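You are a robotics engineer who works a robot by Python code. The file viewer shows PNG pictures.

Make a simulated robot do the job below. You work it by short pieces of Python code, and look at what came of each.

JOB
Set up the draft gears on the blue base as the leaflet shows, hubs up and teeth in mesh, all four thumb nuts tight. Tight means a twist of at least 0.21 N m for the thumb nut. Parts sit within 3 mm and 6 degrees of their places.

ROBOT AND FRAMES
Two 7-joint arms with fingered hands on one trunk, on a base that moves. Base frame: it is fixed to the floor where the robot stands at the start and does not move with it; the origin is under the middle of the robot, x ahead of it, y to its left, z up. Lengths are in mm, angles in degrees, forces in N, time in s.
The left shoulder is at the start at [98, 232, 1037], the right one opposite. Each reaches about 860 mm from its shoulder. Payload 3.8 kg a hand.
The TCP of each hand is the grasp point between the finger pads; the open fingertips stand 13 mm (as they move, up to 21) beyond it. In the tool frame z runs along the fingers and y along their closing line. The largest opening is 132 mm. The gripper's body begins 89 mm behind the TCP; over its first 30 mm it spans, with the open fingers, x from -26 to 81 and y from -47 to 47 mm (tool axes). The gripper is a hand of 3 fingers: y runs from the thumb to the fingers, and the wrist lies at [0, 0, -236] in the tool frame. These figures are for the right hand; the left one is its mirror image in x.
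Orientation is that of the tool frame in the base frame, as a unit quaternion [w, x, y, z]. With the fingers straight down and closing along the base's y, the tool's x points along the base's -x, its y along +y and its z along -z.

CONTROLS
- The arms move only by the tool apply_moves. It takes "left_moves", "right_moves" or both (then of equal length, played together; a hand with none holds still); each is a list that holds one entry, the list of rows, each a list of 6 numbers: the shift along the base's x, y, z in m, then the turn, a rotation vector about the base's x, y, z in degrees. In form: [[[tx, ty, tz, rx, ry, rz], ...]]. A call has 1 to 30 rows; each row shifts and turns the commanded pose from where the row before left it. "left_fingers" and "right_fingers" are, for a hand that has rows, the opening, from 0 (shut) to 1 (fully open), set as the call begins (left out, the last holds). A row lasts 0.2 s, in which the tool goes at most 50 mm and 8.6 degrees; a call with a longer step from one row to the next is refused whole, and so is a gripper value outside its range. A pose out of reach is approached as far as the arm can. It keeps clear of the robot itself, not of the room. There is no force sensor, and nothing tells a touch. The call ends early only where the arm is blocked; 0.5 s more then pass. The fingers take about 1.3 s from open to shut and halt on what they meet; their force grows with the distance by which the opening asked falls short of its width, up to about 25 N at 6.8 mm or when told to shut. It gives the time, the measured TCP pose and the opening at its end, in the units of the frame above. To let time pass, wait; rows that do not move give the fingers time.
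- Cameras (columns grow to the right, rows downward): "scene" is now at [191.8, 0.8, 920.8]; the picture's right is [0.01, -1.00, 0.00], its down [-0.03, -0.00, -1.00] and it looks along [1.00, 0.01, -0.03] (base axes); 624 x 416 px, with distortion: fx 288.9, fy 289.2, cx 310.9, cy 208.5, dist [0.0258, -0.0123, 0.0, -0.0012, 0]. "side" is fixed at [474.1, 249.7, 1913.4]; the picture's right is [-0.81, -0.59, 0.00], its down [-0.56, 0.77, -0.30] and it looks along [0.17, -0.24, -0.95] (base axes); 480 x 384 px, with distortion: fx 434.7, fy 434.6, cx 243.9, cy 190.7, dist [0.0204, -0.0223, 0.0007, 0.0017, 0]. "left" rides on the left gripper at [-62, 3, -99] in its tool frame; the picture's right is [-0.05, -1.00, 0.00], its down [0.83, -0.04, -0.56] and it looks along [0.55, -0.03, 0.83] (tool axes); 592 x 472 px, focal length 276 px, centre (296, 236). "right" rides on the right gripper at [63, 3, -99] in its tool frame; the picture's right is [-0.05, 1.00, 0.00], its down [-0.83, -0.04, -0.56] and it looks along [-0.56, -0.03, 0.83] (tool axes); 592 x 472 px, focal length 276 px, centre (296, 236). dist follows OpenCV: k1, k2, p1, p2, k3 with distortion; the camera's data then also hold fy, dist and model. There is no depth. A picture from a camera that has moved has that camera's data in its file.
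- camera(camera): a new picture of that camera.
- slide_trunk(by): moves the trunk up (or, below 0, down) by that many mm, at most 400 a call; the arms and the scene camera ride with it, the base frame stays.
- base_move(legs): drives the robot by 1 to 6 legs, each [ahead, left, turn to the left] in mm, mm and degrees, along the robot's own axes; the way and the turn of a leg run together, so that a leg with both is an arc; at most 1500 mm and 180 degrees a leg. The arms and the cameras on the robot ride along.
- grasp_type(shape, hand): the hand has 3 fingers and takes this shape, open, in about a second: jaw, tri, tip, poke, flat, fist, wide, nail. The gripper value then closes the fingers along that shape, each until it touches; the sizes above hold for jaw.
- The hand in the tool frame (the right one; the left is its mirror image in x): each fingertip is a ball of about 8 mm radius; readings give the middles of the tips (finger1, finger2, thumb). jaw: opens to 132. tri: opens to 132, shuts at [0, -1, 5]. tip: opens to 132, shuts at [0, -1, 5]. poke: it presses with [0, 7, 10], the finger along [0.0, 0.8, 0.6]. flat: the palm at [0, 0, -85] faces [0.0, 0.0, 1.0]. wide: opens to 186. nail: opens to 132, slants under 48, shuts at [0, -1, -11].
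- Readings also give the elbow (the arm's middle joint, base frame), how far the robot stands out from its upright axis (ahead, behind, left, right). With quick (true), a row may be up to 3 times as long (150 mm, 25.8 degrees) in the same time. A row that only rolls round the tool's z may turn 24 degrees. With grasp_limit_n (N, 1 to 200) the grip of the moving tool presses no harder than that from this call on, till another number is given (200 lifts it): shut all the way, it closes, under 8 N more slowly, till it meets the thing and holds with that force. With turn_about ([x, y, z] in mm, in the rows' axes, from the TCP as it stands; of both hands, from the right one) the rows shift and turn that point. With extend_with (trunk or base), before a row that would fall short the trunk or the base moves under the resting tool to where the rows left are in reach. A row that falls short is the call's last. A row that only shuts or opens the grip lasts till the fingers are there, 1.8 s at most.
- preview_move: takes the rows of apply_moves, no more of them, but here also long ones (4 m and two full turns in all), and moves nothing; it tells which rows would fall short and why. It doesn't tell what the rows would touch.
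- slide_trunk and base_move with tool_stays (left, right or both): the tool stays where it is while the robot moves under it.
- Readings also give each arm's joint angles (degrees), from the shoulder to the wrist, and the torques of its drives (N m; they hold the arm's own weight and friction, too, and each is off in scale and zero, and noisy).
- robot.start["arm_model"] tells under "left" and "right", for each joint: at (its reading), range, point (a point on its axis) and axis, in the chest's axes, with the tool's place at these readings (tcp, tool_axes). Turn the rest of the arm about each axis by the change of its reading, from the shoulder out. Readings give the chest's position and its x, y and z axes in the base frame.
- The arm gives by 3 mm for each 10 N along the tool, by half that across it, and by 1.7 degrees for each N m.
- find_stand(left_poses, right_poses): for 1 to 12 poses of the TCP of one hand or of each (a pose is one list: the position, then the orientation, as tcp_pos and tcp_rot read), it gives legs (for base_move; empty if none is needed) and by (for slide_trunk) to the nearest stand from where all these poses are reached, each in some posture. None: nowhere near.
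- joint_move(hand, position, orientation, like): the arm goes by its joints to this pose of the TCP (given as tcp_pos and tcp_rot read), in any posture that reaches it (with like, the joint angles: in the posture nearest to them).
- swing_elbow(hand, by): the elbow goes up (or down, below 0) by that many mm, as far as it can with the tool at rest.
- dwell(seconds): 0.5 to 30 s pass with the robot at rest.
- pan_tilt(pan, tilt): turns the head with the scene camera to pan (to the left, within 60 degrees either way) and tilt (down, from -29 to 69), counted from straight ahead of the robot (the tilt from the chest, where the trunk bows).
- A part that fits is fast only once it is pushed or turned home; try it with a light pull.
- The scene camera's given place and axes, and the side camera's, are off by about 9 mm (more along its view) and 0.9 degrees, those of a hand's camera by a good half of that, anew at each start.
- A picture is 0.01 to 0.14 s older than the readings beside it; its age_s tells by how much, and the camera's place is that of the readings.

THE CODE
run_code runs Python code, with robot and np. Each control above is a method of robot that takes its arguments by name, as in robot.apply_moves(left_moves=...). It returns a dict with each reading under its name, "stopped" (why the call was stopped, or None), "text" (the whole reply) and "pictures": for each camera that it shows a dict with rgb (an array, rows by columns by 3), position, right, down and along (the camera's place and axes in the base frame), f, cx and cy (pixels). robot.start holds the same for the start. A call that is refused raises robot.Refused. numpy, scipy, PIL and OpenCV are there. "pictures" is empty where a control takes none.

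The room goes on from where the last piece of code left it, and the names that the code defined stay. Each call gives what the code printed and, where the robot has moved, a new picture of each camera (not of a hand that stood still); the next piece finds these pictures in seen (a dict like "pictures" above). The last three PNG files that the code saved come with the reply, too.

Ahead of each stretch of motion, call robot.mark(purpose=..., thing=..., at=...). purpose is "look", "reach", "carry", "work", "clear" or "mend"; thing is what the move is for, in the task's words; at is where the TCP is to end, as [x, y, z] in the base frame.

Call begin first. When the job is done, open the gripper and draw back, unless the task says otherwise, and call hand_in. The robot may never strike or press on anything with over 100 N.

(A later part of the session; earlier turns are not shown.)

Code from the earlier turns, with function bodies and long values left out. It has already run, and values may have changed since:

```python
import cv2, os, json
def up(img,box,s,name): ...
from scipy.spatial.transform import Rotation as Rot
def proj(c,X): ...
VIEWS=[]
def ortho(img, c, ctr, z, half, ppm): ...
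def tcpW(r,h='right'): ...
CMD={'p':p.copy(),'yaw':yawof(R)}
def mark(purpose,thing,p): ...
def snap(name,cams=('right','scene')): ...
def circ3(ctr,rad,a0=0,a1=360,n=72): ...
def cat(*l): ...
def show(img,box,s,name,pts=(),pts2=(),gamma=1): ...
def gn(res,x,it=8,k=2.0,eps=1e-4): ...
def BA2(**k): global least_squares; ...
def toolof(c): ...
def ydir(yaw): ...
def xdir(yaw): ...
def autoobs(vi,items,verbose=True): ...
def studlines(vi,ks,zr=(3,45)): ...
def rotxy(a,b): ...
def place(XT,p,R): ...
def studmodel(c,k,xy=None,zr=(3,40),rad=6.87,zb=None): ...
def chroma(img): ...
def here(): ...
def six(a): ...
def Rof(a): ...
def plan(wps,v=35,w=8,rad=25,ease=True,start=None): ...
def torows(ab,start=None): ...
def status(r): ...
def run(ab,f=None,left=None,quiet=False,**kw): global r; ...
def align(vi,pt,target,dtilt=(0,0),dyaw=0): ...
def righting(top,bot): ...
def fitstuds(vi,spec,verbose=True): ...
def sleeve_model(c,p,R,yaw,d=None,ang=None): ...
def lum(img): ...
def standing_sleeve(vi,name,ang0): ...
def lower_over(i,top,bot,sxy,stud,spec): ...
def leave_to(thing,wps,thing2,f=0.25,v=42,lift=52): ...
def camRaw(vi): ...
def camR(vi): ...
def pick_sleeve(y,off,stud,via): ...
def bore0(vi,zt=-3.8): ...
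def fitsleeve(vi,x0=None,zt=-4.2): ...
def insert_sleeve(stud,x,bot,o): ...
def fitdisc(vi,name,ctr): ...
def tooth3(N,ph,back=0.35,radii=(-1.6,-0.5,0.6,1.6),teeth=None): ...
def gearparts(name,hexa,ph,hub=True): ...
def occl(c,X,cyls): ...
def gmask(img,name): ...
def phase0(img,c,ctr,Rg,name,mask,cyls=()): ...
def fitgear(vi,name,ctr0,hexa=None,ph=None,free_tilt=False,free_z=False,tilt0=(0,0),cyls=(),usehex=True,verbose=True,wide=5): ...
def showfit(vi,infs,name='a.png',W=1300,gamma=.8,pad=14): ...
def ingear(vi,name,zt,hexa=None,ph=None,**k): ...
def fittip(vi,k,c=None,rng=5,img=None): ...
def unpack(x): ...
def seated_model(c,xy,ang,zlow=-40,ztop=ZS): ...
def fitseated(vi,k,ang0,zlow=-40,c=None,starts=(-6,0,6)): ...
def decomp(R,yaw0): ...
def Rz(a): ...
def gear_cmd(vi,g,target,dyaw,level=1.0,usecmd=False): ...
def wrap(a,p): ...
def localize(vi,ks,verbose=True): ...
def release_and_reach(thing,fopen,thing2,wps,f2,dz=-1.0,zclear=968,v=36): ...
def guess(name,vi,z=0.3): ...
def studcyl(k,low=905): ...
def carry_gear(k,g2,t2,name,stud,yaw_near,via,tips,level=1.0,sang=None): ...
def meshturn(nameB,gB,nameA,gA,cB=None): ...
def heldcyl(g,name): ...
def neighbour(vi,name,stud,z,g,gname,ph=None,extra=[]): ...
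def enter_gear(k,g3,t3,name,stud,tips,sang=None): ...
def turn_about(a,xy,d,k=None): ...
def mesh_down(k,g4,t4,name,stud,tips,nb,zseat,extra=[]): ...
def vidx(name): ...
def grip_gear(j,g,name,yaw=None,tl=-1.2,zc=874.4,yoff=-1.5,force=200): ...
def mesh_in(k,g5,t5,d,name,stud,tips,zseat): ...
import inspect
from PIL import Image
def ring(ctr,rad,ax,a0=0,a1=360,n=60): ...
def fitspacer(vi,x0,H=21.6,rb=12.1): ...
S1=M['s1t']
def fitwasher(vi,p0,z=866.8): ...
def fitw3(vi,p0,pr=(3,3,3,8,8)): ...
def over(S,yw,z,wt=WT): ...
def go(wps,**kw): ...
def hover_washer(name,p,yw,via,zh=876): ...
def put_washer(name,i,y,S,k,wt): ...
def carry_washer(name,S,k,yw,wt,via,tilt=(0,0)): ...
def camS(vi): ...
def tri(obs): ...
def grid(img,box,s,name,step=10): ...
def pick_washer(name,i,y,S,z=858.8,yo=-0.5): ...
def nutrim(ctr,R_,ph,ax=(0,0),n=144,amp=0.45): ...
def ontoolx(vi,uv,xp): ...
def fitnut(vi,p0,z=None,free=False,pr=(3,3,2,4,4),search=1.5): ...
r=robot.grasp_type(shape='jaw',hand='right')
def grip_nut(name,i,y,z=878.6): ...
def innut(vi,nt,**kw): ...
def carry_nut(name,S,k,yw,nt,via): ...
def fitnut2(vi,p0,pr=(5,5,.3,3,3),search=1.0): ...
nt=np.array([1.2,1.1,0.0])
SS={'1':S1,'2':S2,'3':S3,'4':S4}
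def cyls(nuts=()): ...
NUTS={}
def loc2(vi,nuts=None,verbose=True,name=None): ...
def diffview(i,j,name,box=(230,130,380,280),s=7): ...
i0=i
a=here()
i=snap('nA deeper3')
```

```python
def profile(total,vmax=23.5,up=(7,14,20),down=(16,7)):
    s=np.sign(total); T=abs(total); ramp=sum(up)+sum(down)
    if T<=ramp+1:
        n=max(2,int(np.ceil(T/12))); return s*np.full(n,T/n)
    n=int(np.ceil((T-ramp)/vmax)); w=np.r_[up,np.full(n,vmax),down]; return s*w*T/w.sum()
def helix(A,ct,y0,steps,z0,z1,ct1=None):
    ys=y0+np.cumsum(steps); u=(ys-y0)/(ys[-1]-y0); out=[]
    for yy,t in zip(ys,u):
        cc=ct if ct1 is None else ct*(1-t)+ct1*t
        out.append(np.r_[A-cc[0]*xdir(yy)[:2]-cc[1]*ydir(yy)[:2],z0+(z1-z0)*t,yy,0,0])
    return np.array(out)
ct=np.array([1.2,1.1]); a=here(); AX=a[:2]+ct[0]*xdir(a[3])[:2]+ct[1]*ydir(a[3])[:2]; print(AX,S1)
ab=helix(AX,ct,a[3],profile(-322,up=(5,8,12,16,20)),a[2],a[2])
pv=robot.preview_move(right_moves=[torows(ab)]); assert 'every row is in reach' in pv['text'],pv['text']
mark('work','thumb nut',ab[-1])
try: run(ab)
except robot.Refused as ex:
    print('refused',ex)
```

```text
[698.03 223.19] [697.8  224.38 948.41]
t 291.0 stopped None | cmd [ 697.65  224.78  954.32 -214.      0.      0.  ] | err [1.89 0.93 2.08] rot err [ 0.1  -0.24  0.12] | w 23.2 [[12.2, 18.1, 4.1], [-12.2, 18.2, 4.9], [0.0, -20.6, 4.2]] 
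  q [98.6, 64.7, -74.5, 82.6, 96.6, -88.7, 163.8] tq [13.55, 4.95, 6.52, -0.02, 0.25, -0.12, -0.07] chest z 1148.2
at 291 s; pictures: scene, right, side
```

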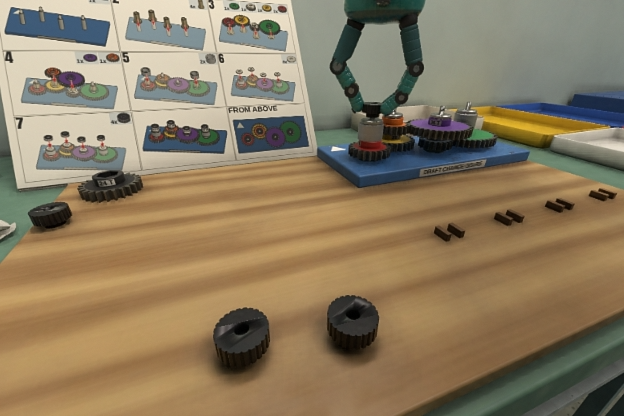

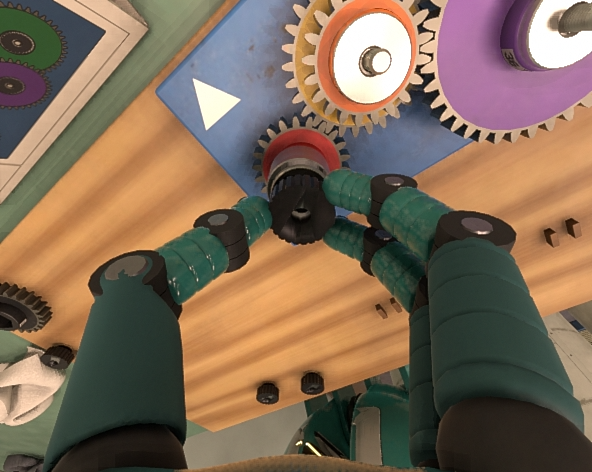

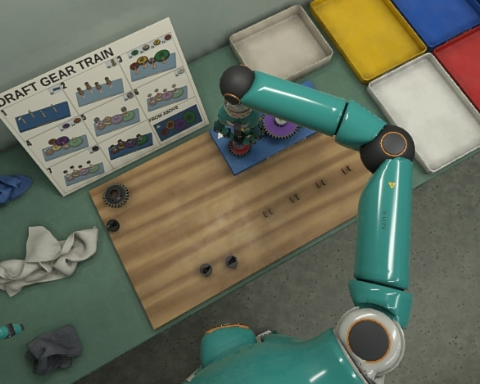

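```python
i0=i
i=snap('nA stroke1'); loc2(i,[(S1[:2],CMD['p'][2]+2.5)],name='c.png'); y,bot,inf=innut(i,nt)
diffview(i0,i,'a.png')
def scenenut(vi,S,zt,name,half=28,s=18):
    cs=camS(vi); u=proj(cs,[S[0],S[1],942])[0]
    d=cs['t'][:2]-S[:2]; a=np.degrees(np.arctan2(d[1],d[0]))
    return show(VIEWS[vi][1]['scene']['rgb'],(u[0]-half,u[1]-half*.8,u[0]+half,u[1]+half*.8),s,name,[proj(cs,circ3([S[0],S[1],zt],15,n=40)[0]),proj(cs,circ3([S[0],S[1],zt-16.8],9,a-90,a+90,16)[0])],[proj(cs,circ3([S[0],S[1],935.5],15,n=40)[0])],gamma=.8)
o=Image.new('RGB',(1232,500)); o.paste(scenenut(i0,S1,957.5,None,s=11),(0,0)); o.paste(scenenut(i,S1,957.5,None,s=11),(616,0)); o.save('b.png')
```

```text
loc [-2.72  0.89  0.93  0.06 -0.29  0.63] 236 265 true-cmd [-0.43  1.16  1.63]
nut [698.14 224.25 957.09  -0.33  -1.2 ] bottom [698.49 224.15 940.29] 80 110 in tool [ 1.7   0.9  -1.14] [ 1.93  0.91 15.66]
at 291 s; pictures: c.png, a.png, b.png
```

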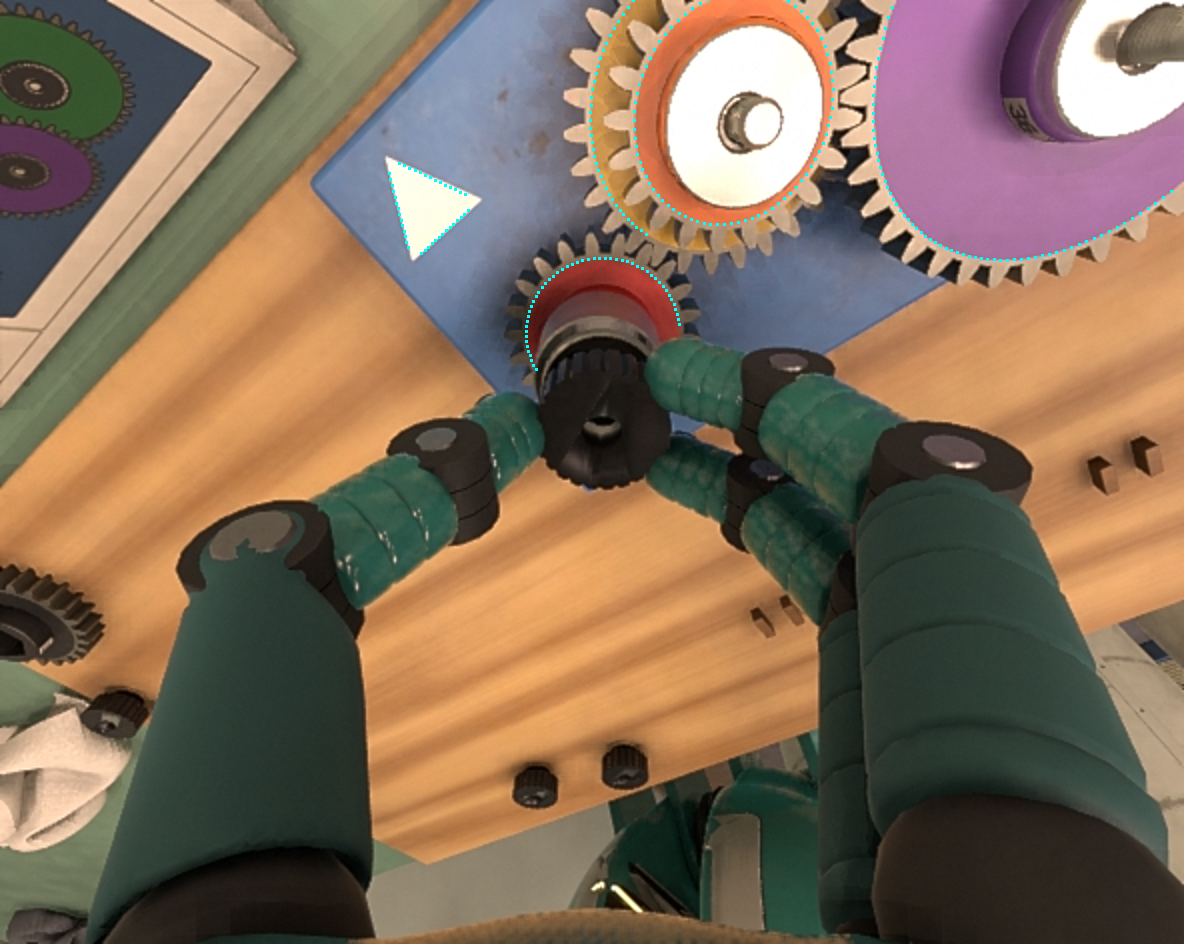

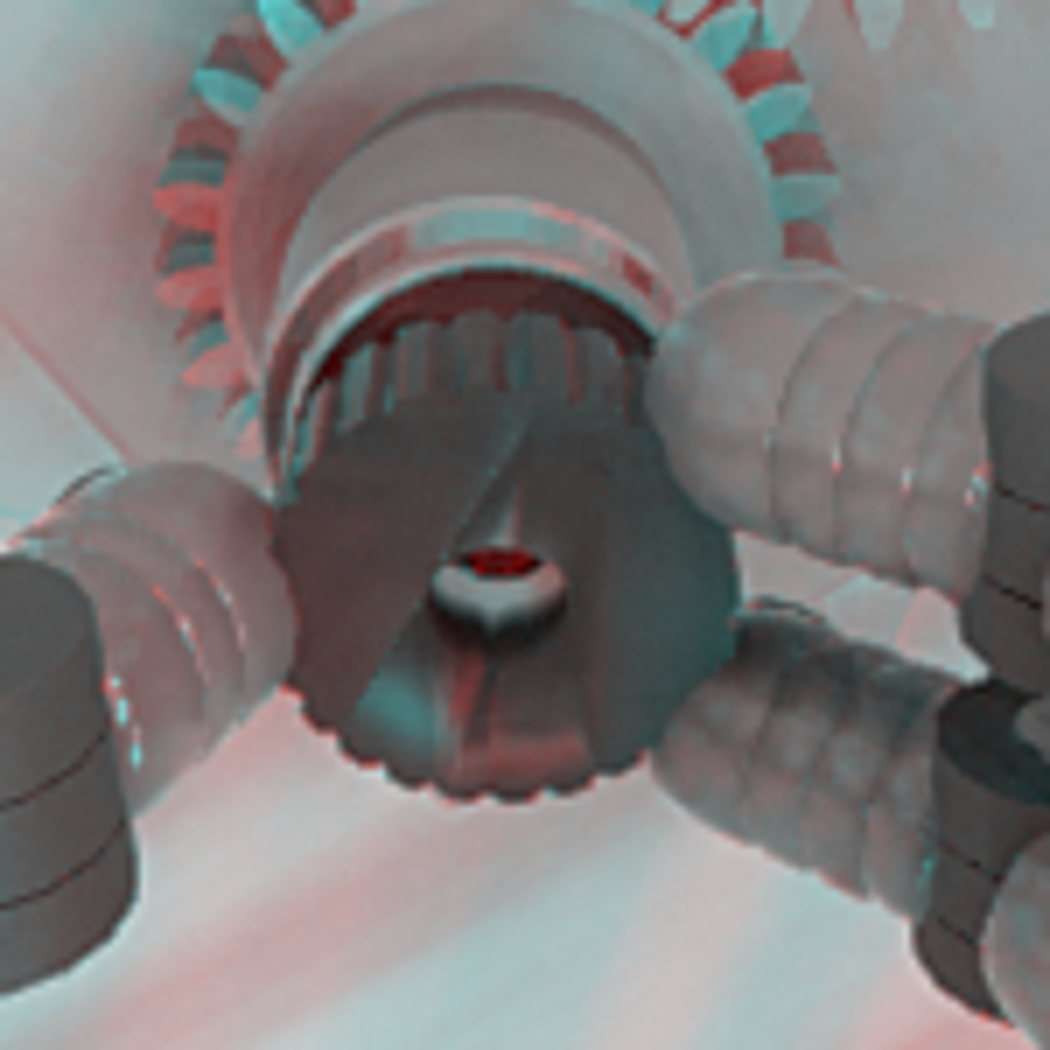

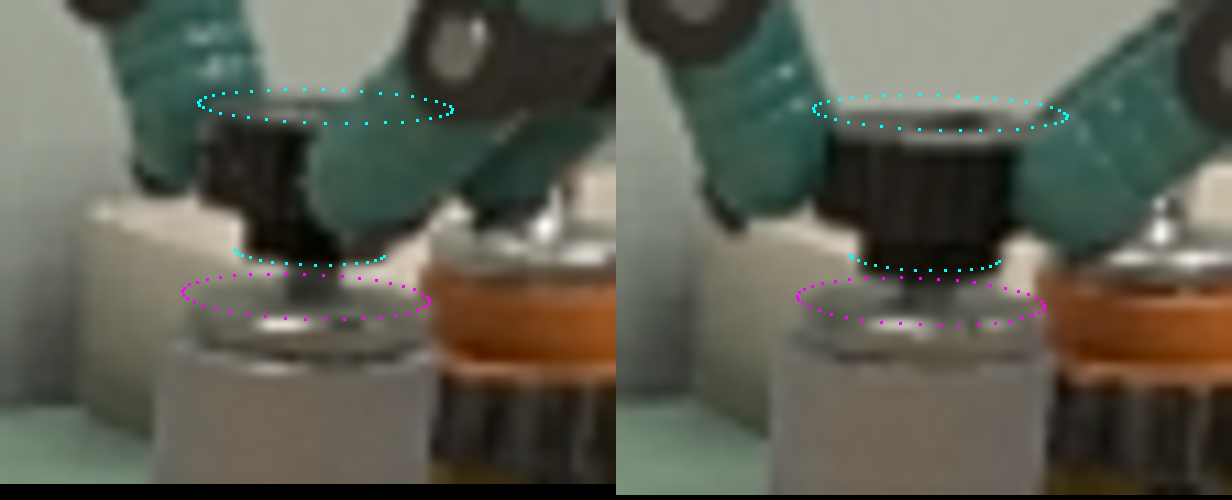

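```python
FO=0.265; CTN=np.array([0.4,1.0])
def cur_ct(A):
    a=here(); d=np.r_[A-a[:2],0]; return np.array([d@xdir(a[3]),d@ydir(a[3])])
def wind_back(A,y1,z):
    a=here(); ab=np.vstack([[a],helix(A,cur_ct(A),a[3],profile(y1-a[3]),a[2],z,CTN)])
    pv=robot.preview_move(right_moves=[torows(ab)]); assert 'every row is in reach' in pv['text'],pv['text']
    mark('reach','thumb nut',ab[-1]); run(ab,f=FO)
def turn(A,dy,feed,N=10,grip=True,vmax=23.5,**kw):
    a=here(); ab=helix(A,cur_ct(A),a[3],profile(dy,vmax=vmax,**kw),a[2],a[2]-feed)
    if grip: ab=np.vstack([[a,a],ab])
    pv=robot.preview_move(right_moves=[torows(ab)]); assert 'every row is in reach' in pv['text'],pv['text']
    mark('work','thumb nut',ab[-1]); run(ab,f=0,grasp_limit_n=N)
def looknut(name,S,zt,save=None,nt=None):
    i=snap(name); k=[q for q in SS if SS[q] is S][0]; NUTS[k]=(S[:2],zt); loc2(i)
    pT,RT=toolof(camR(i)); y,bot,inf=fitnut2(i,np.r_[S[:2],zt],pr=(.4,.4,3,1,1)); print('  nut',y-[*S[:2],0,0,0],inf['inl'],inf['n'],'in tool',RT.T@(y[:3]-pT))
    if save: show(VIEWS[i][1]['right']['rgb'],(230,130,380,280),6,save,[inf['p']],gamma=.65)
    return i,y
wind_back(AX,112,955.6)
i,y=looknut('nA back1',S1,956.5,'a.png')
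turn(AX,-326,1.7)
i,y=looknut('nA stroke2',S1,955.3,'b.png')
scenenut(i,S1,y[2],'c.png')
```

```text
t 295.6 stopped None | cmd [698.81 223.94 955.6  112.     0.     0.  ] | err [ 0.42 -0.15  1.4 ] rot err [0.04 0.11 0.14] | w 35.0 [[12.2, 26.5, 4.7], [-11.9, 25.0, 5.4], [-0.5, -26.1, 4.3]] 
  q [95.0, 63.8, -67.4, 82.2, 93.4, -92.8, -162.3] tq [15.67, 5.61, 7.5, 0.44, 0.03, -0.01, -0.18] chest z 1147.3
  loc [-3.04 -0.3   0.3   0.13 -0.06 -0.43] 168 183 true-cmd [-0.76  1.08  1.  ]
  nut [  0.27  -0.5  957.09   0.94   0.53] 111 144 in tool [ 1.07  0.4  -0.49]
t 300.2 stopped None | cmd [ 698.26  224.25  953.9  -214.      0.      0.  ] | err [1.09 0.7  1.5 ] rot err [ 0.11 -0.12  0.12] | w 22.1 [[12.0, 17.1, 4.6], [-11.5, 17.8, 4.6], [0.2, -19.3, 4.4]] 
  q [99.1, 64.7, -75.6, 82.3, 97.1, -88.4, 163.5] tq [14.84, 5.75, 7.28, -0.52, 0.11, -0.29, -0.14] chest z 1149.4
  loc [-1.51  0.87  1.08  0.06 -0.23  0.66] 241 265 true-cmd [-0.97  1.04  1.64]
  nut [  0.62  -0.23 956.49  -1.39  -0.11] 83 115 in tool [ 1.57  0.33 -0.94]
at 300 s; pictures: scene, side, a.png, b.png, c.png
```

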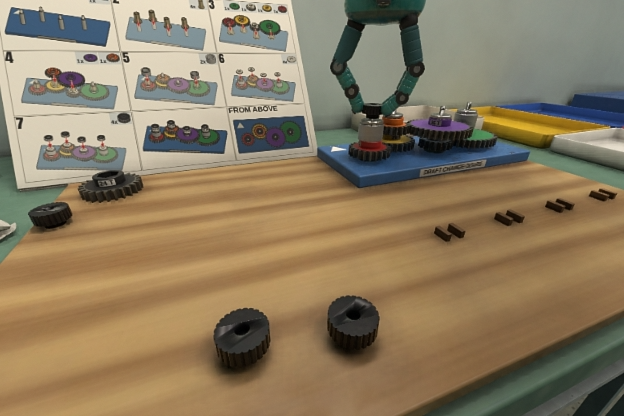

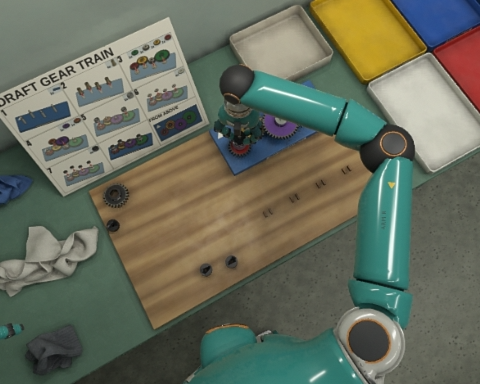

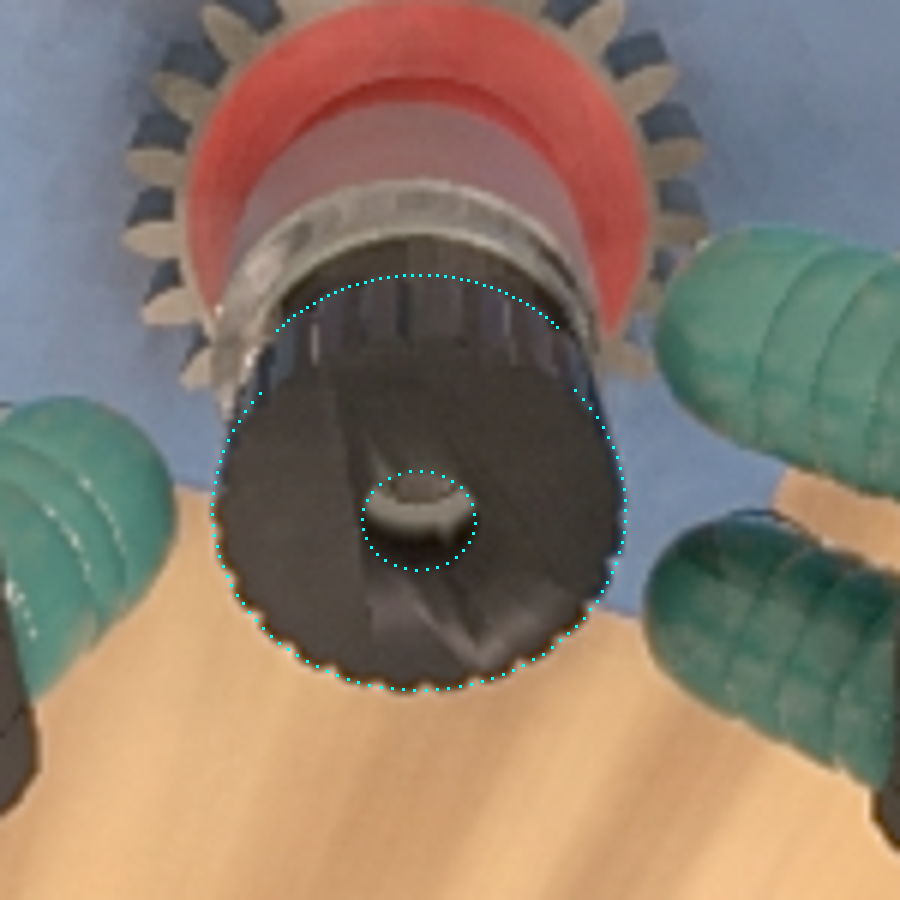

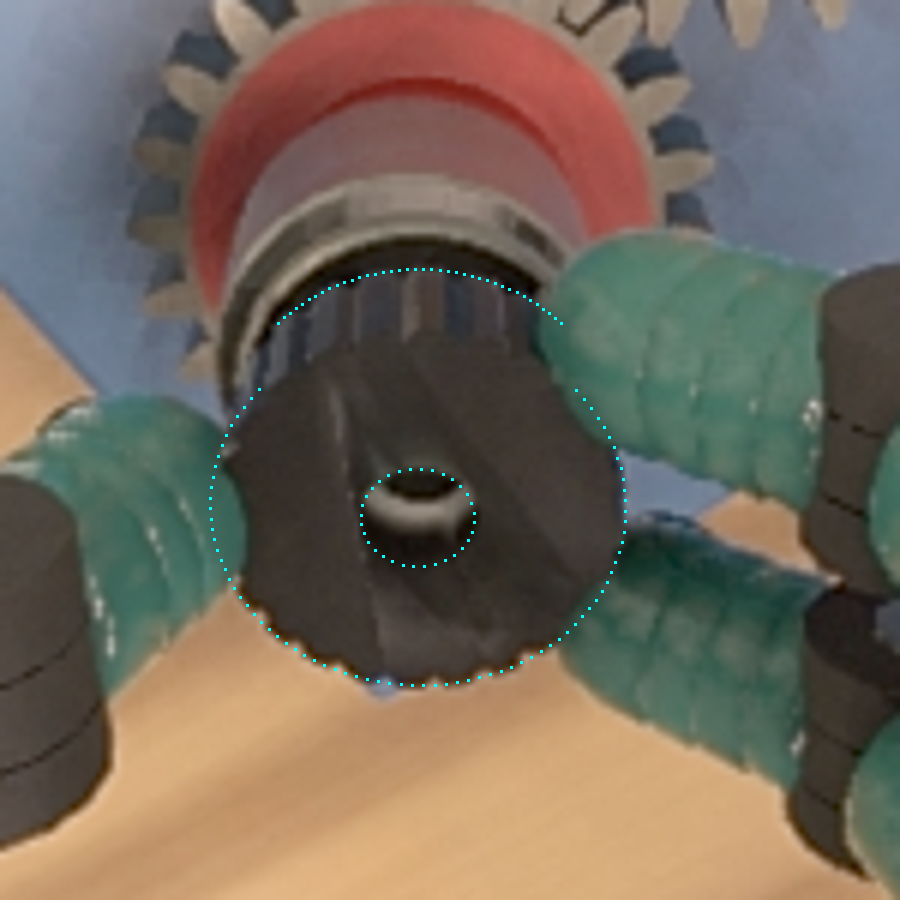

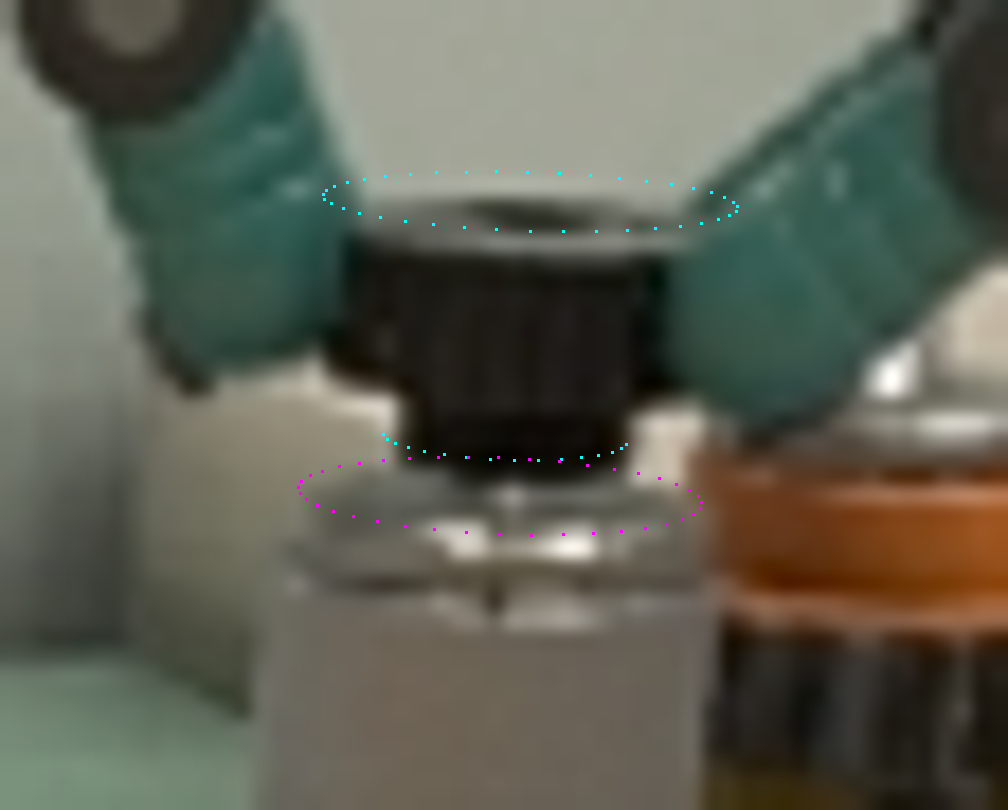

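```python
REFV=vidx('released wC')
def scenereg(vi,box=(335,112,500,175)):
    A=cv2.cvtColor(VIEWS[REFV][1]['scene']['rgb'],cv2.COLOR_RGB2GRAY).astype('f4'); B=cv2.cvtColor(VIEWS[vi][1]['scene']['rgb'],cv2.COLOR_RGB2GRAY).astype('f4')
    m=np.zeros(A.shape,'u1'); m[128:180,320:530]=1
    Wm=np.eye(2,3,dtype='f4'); sh=(proj(camS(vi),[700,150,900])-proj(camS(REFV),[700,150,900]))[0]; Wm[:,2]=sh
    _,Wm=cv2.findTransformECC(A,B,Wm,cv2.MOTION_EUCLIDEAN,(3,100,1e-6),m,3)
    return Wm
def scenewarp(vi,S,zs=np.arange(925,975,.25),ws=np.arange(-30,30.1,.25),front=0):
    # picture resampled on the upright plane through the stud's axis, facing the camera
    cs=camS(REFV); d=S[:2]-cs['t'][:2]; d/=np.linalg.norm(d); t=np.array([d[1],-d[0]])
    Wv,Z=np.meshgrid(ws,zs[::-1]); P=np.c_[S[0]+Wv.ravel()*t[0]-front*d[0],S[1]+Wv.ravel()*t[1]-front*d[1],Z.ravel()]
    uv=proj(cs,P)-.5; Wm=scenereg(vi); uv=uv@Wm[:,:2].T+Wm[:,2]
    return cv2.remap(VIEWS[vi][1]['scene']['rgb'],uv[:,0].reshape(Z.shape).astype('f4'),uv[:,1].reshape(Z.shape).astype('f4'),cv2.INTER_CUBIC),zs[::-1]
def nuttop(vi,S,z0,w=(-3,6)):
    im,zs=scenewarp(vi,S,ws=np.arange(w[0],w[1],.5),front=15); p=im.astype(float).mean((1,2)); g=np.diff(p); zz=(zs[1:]+zs[:-1])/2
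    m=np.abs(zz-z0)<2.5; j=np.argmin(np.where(m,g,0)); a,b,c=g[j-1:j+2]; return zz[j]-.25*.5*(a-c)/(a-2*b+c)
def strip(vis,S,name,marks=(935.5,952.3)):
    ims=[]
    for v in vis:
        im,zs=scenewarp(v,S); im=(255*(im/255.)**.7).astype('u1')
        for z in marks: im[np.argmin(np.abs(zs-z)),::4]=(0,255,255)
        ims.append(im)
    n=len(ims); rows=[np.hstack(ims[k:k+3]+[np.zeros_like(ims[0])]*(3-len(ims[k:k+3]))) for k in range(0,n,3)]
    o=np.vstack(rows); Image.fromarray(o).resize((int(o.shape[1]*1.8),int(o.shape[0]*1.8)),Image.BICUBIC).save(name)
vs_=[vidx(n) for n in ('nA on tip','nA deeper','nA deeper3','nA stroke1','nA back1','nA stroke2')]
for v,z0 in zip(vs_,(962.5,960,957.3,956.3,956.3,955.2)): print(VIEWS[v][0],round(nuttop(v,S1,z0,w=(-9,-3)),2),round(nuttop(v,S1,z0),2))
strip(vs_,S1,'a.png')
```

```text
nA on tip 961.23 964.75
nA deeper 959.59 959.71
nA deeper3 957.47 960.12
nA stroke1 958.89 955.48
nA back1 955.85 955.83
nA stroke2 957.92 954.42
at 300 s; pictures: a.png
```

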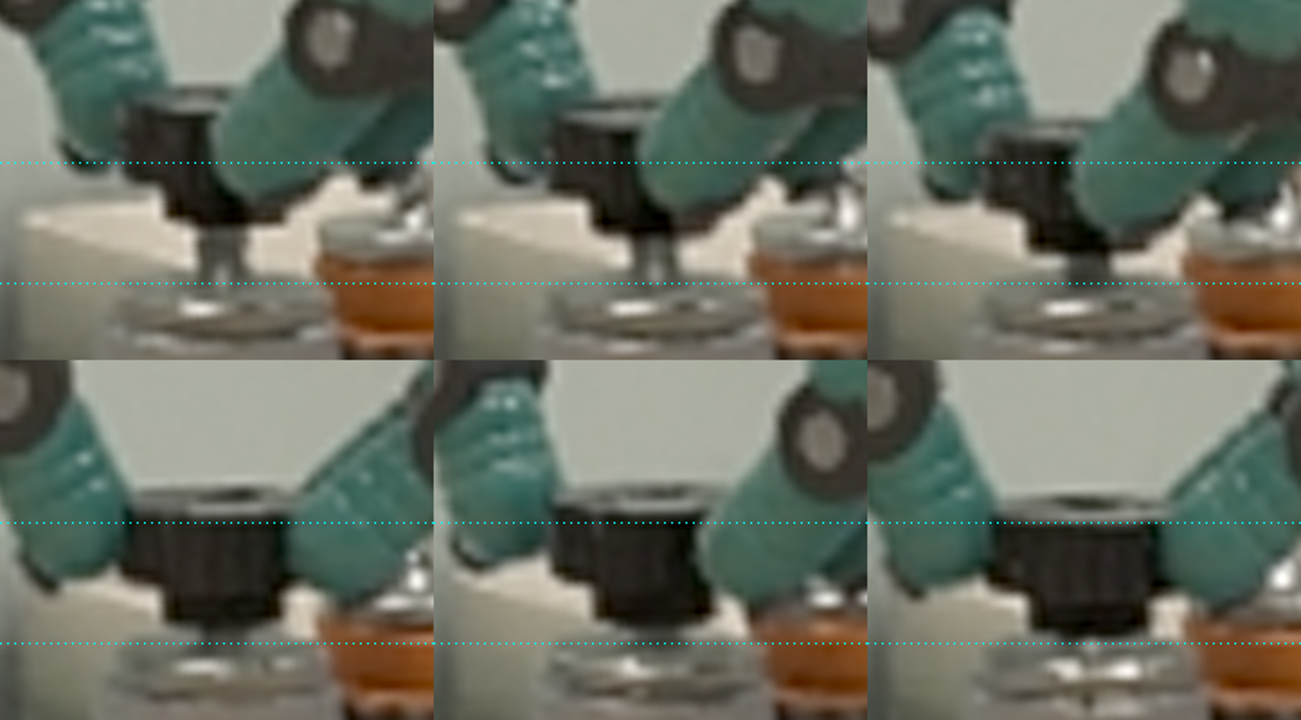

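```python
wind_back(AX,113,954.6)
j=snap('nA back2')
turn(AX,-328,1.3)
i,y=looknut('nA stroke3',S1,954.9)
print(nuttop(i,S1,953.3))
assert abs(r['right_joint torques'][6]+0.13)<0.12
wind_back(AX,113,953.5)
j2=snap('nA back3')
turn(AX,-328,1.3)
i2,y=looknut('nA stroke4',S1,953.8)
print(nuttop(i2,S1,952.2))
strip([vidx('nA stroke2'),i,i2],S1,'a.png')
def pair(vis,name,box=(250,160,355,260),s=6):
    ims=[show(VIEWS[v][1]['right']['rgb'],box,s,None,gamma=.55) for v in vis]; w,h=ims[0].size
    o=Image.new('RGB',(2*w,h*((len(ims)+1)//2)))
    for n,im in enumerate(ims): o.paste(im,(w*(n%2),h*(n//2)))
    o.save(name)
pair([j,i,j2,i2],'b.png',s=5)
```

```text
t 305.1 stopped None | cmd [698.8  223.95 954.6  113.     0.     0.  ] | err [1.59 1.37 0.9 ] rot err [0.04 0.11 0.36] | w 34.2 [[12.2, 25.3, 5.8], [-11.8, 24.6, 5.0], [0.1, -27.3, 3.8]] 
  q [94.8, 63.6, -67.4, 82.2, 93.2, -92.7, -163.2] tq [15.08, 6.78, 7.45, 0.47, 0.04, 0.11, -0.13] chest z 1147.1
t 310.1 stopped None | cmd [ 698.28  224.24  953.3  -215.      0.      0.  ] | err [1.83 0.96 0.7 ] rot err [ 0.11 -0.01 -0.11] | w 21.5 [[12.2, 18.4, 5.6], [-11.8, 17.7, 5.3], [0.0, -20.3, 4.8]] 
  q [99.1, 65.0, -74.8, 82.8, 96.8, -88.7, 165.2] tq [14.85, 5.88, 7.06, -0.17, -0.04, -0.09, -0.06] chest z 1146.7
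  loc [-2.05  0.13  0.1   0.08 -0.27  0.36] 234 258 true-cmd [-1.05  1.78  0.01]
  nut [  0.61  -0.29 955.38  -1.33  -0.58] 86 115 in tool [ 2.08  0.9  -2.07]
953.3586956521739
t 314.9 stopped None | cmd [698.8  223.95 953.5  113.     0.     0.  ] | err [0.9  0.49 1.7 ] rot err [-0.17  0.19  0.36] | w 33.8 [[12.4, 25.0, 6.3], [-12.8, 26.5, 4.0], [-0.4, -26.1, 4.5]] 
  q [95.0, 63.7, -68.0, 82.1, 93.4, -92.4, -163.5] tq [15.22, 5.8, 7.35, -0.11, 0.03, -0.01, -0.15] chest z 1147.3
t 319.5 stopped None | cmd [ 698.28  224.24  952.2  -215.      0.      0.  ] | err [1.65 0.87 0.  ] rot err [-0.01 -0.11 -0.21] | w 20.6 [[11.1, 17.5, 5.7], [-11.9, 19.1, 5.0], [1.2, -19.7, 4.7]] 
  q [99.0, 64.9, -75.0, 83.0, 96.6, -88.5, 165.4] tq [14.05, 5.21, 6.49, 0.63, 0.46, -0.48, -0.09] chest z 1147.2
  loc [-0.75  0.62 -0.23  0.1  -0.05  0.9 ] 240 261 true-cmd [-0.77  1.48  0.47]
  nut [  0.81  -0.32 954.3   -1.17   1.21] 73 109 in tool [ 1.87  0.75 -1.62]
952.427536231884
at 319 s; pictures: scene, right, side, a.png, b.png
```

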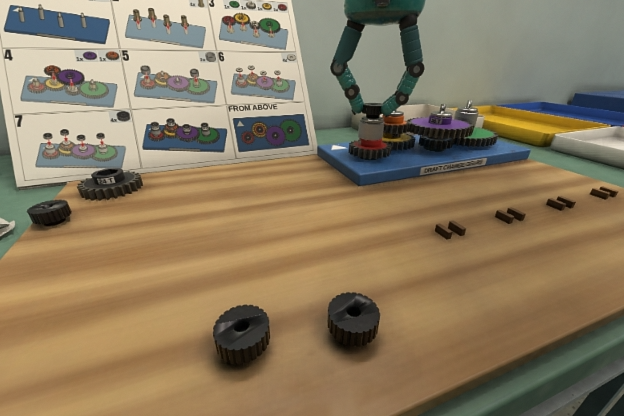

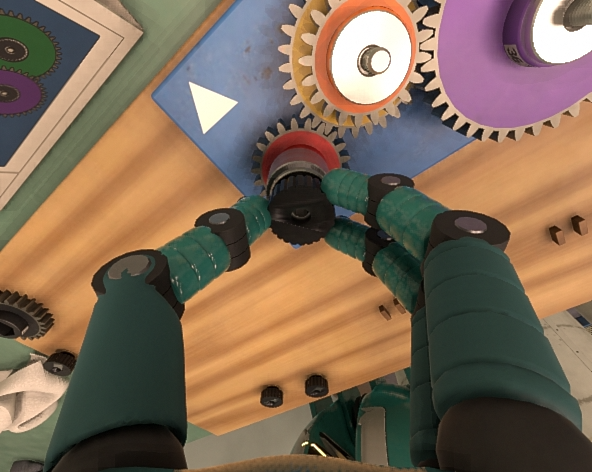

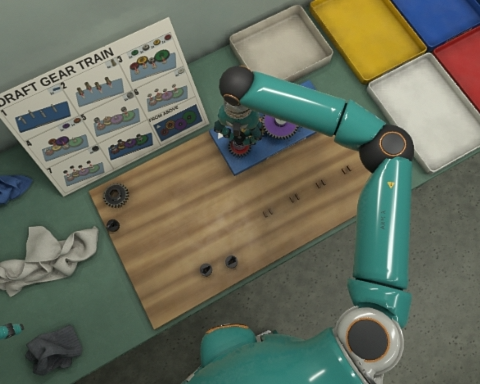

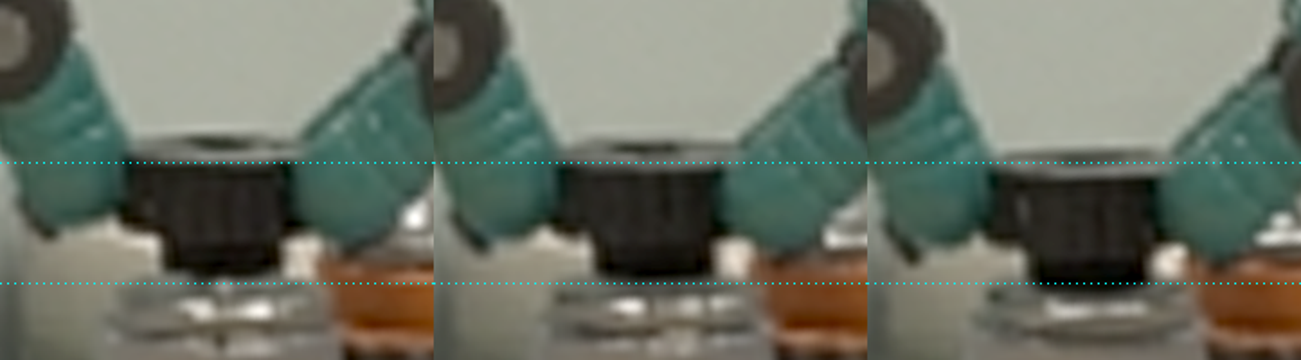

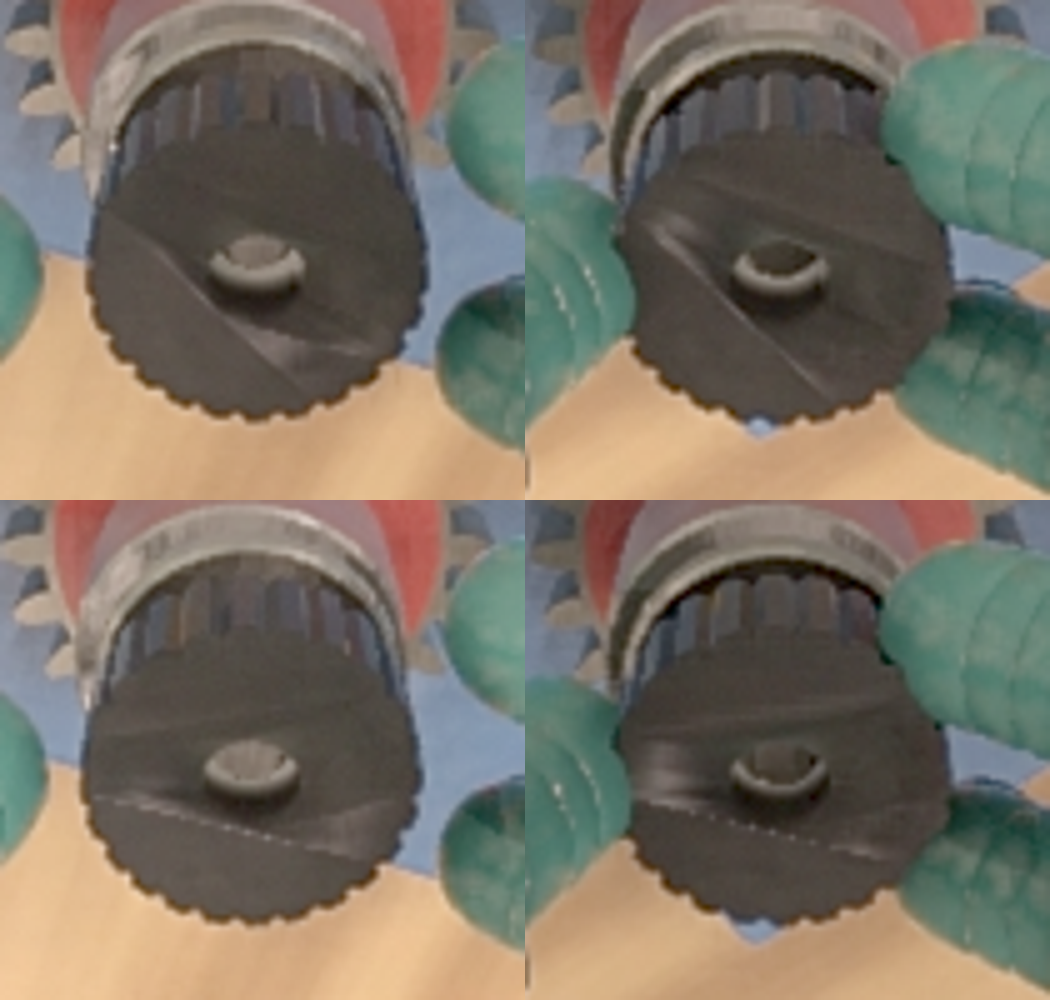

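```python
def q7(): 
    e=np.degrees(Rot.from_matrix(tcpW(r)[1]@Rof(here()).T).as_rotvec())[2]; return r['right_joint torques'][6],round(e,2)
wind_back(AX,113,952.4)
j=snap('nA back4'); vis=[j]
for n,dy in enumerate((-150,-90,-88)):
    turn(AX,dy,abs(dy)/360*1.25,grip=(n==0))
    vis.append(snap('nA stroke5.%d'%n)); print('q7',q7())
    if abs(q7()[0]+0.12)>0.13: break
pair(vis,'b.png',s=5); strip(vis[1:],S1,'a.png')
```

```text
t 324.3 stopped None | cmd [698.8  223.95 952.4  113.     0.     0.  ] | err [ 1.03  0.67 -0.6 ] rot err [ 0.07 -0.15  0.36] | w 35.3 [[11.9, 24.6, 5.9], [-11.9, 26.3, 6.0], [0.4, -27.0, 3.5]] 
  q [93.8, 63.6, -66.7, 82.6, 92.5, -92.5, -163.2] tq [15.26, 6.31, 7.49, 0.57, 0.1, 0.0, -0.1] chest z 1147.4
t 327.8 stopped None | cmd [697.75 222.16 951.88 -37.     0.     0.  ] | err [ 0.8   1.2  -0.88] rot err [-0.13 -0.1   0.04] | w 20.6 [[11.4, 18.2, 5.1], [-12.0, 17.9, 4.9], [0.4, -19.4, 4.4]] 
  q [96.1, 64.4, -70.8, 82.7, 94.5, -90.6, -13.0] tq [15.8, 6.42, 7.57, 0.52, 0.21, 0.07, -0.06] chest z 1147.2
q7 (-0.06, np.float64(0.04))
t 329.5 stopped None | cmd [ 696.99  223.48  951.57 -127.      0.      0.  ] | err [ 2.06  6.53 -0.57] rot err [-0.03 -0.32  0.65] | w 20.3 [[12.4, 14.5, 4.6], [-11.5, 20.8, 6.5], [-0.3, -18.8, 3.8]] 
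  q [97.2, 64.2, -72.9, 83.0, 95.3, -89.1, 76.9] tq [14.33, 10.0, 5.97, -0.6, -0.24, -1.99, 0.15] chest z 1147.4
q7 (0.15, np.float64(0.65))
at 330 s; pictures: scene, right, side, b.png, a.png
```

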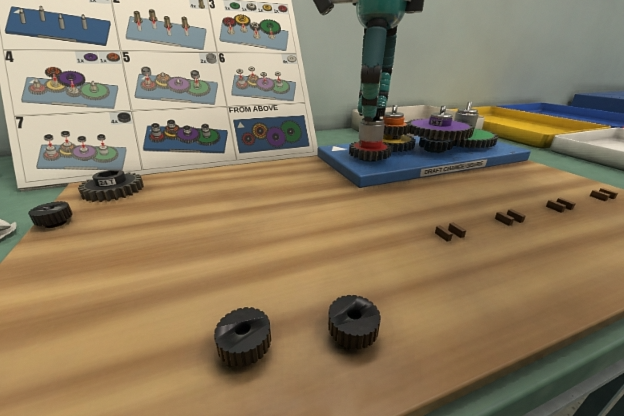

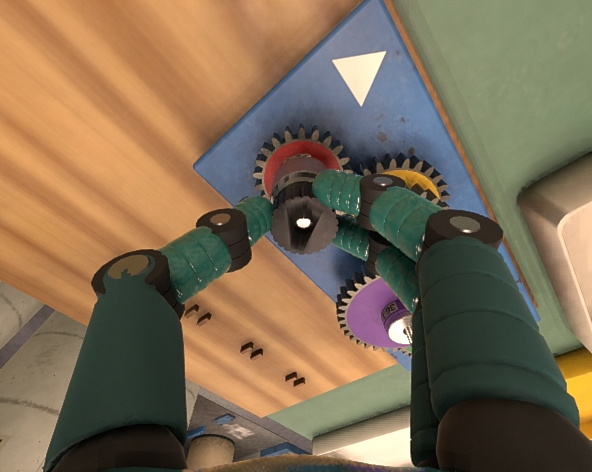

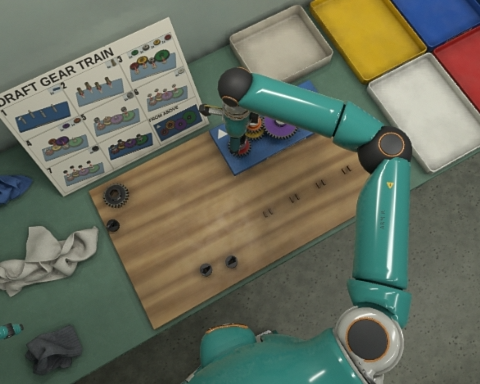

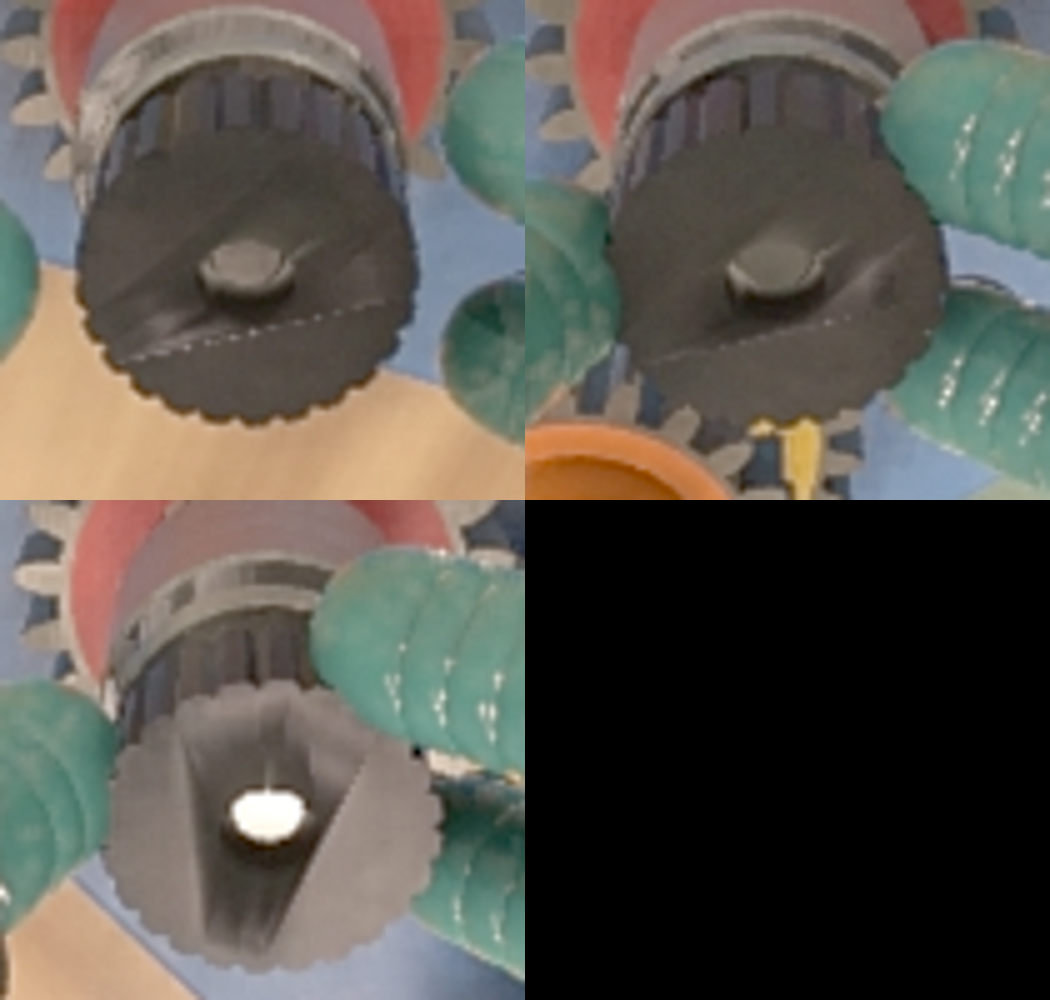

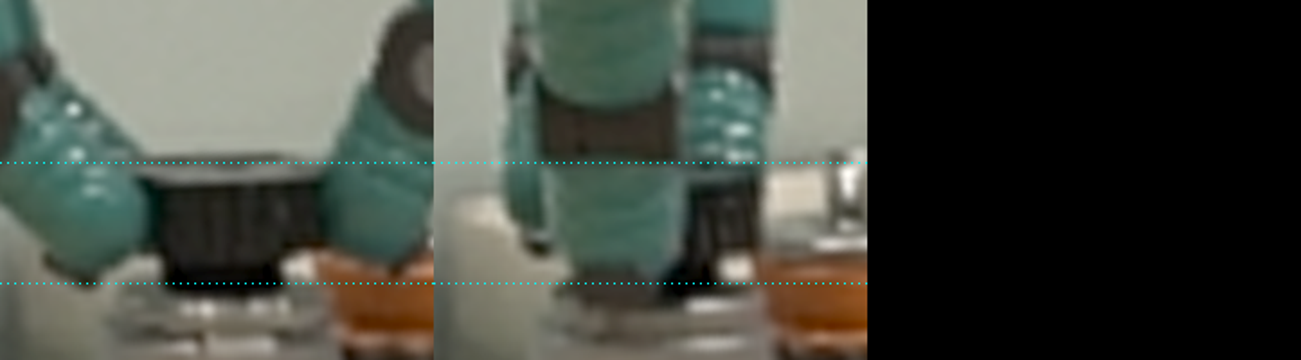

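```python
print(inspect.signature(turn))
mark('work','thumb nut',here())
run([here()+[0,0,0.3,0,0,0]],f=0.24)
i,y=looknut('nA seated open',S1,953,'a.png'); print('q7 free',q7())
```

```text
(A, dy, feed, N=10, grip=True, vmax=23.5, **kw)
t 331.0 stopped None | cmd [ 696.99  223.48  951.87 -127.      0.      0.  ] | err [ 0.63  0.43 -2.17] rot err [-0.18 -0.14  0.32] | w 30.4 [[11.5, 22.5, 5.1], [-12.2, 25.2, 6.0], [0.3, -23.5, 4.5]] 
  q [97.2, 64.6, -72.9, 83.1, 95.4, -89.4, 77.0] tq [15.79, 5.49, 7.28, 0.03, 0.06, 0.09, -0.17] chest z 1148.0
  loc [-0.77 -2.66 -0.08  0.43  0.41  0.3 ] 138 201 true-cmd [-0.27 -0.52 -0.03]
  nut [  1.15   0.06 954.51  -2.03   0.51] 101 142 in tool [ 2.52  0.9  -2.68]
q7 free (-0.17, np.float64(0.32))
at 331 s; pictures: scene, right, side, a.png
```

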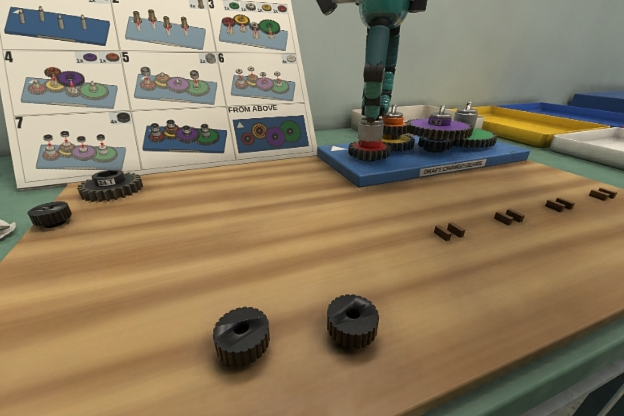

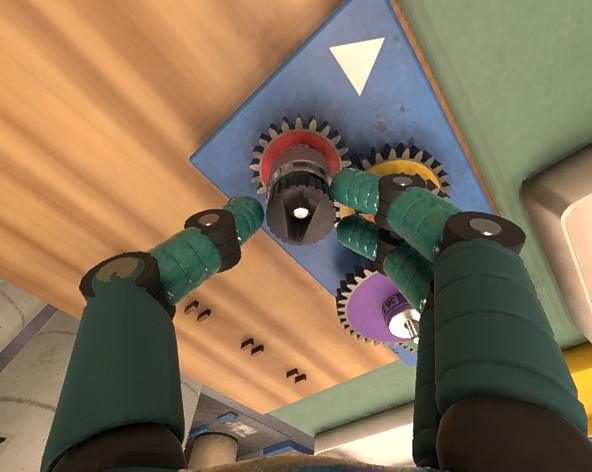

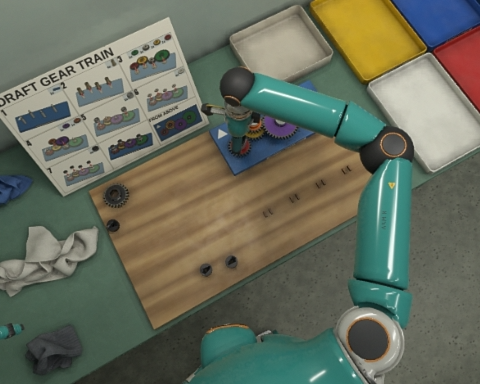

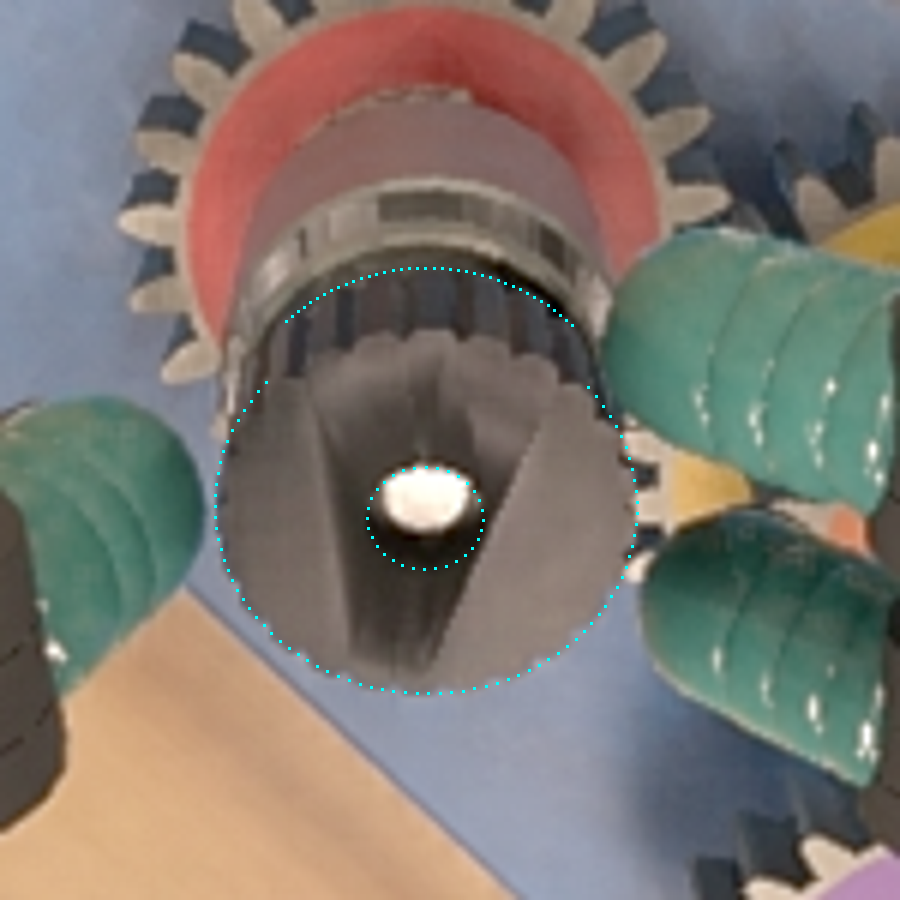

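```python
k=snap('chk',['side','scene','right'])
A=VIEWS[vidx('ctx')][1]['side']['rgb'].astype(float).mean(2); B=VIEWS[k][1]['side']['rgb'].astype(float).mean(2)
show(np.dstack([A,B,B]).astype('u1'),(195,70,350,185),8,'a.png')
loc2(k,name='b.png')
def nutortho(vi,S,zt,half=17,ppm=12):
    return ortho(VIEWS[vi][1]['right']['rgb'],camR(vi),S[:2],zt,half,ppm)
Image.fromarray((255*(nutortho(k,S1,953.5)/255.)**.6).astype('u1')).resize((816,816)).save('c.png')
```

```text
loc [-0.39 -2.78 -0.08  0.47  0.52  0.23] 136 206 true-cmd [-0.17 -0.52  0.01]
at 331 s; pictures: a.png, b.png, c.png
```

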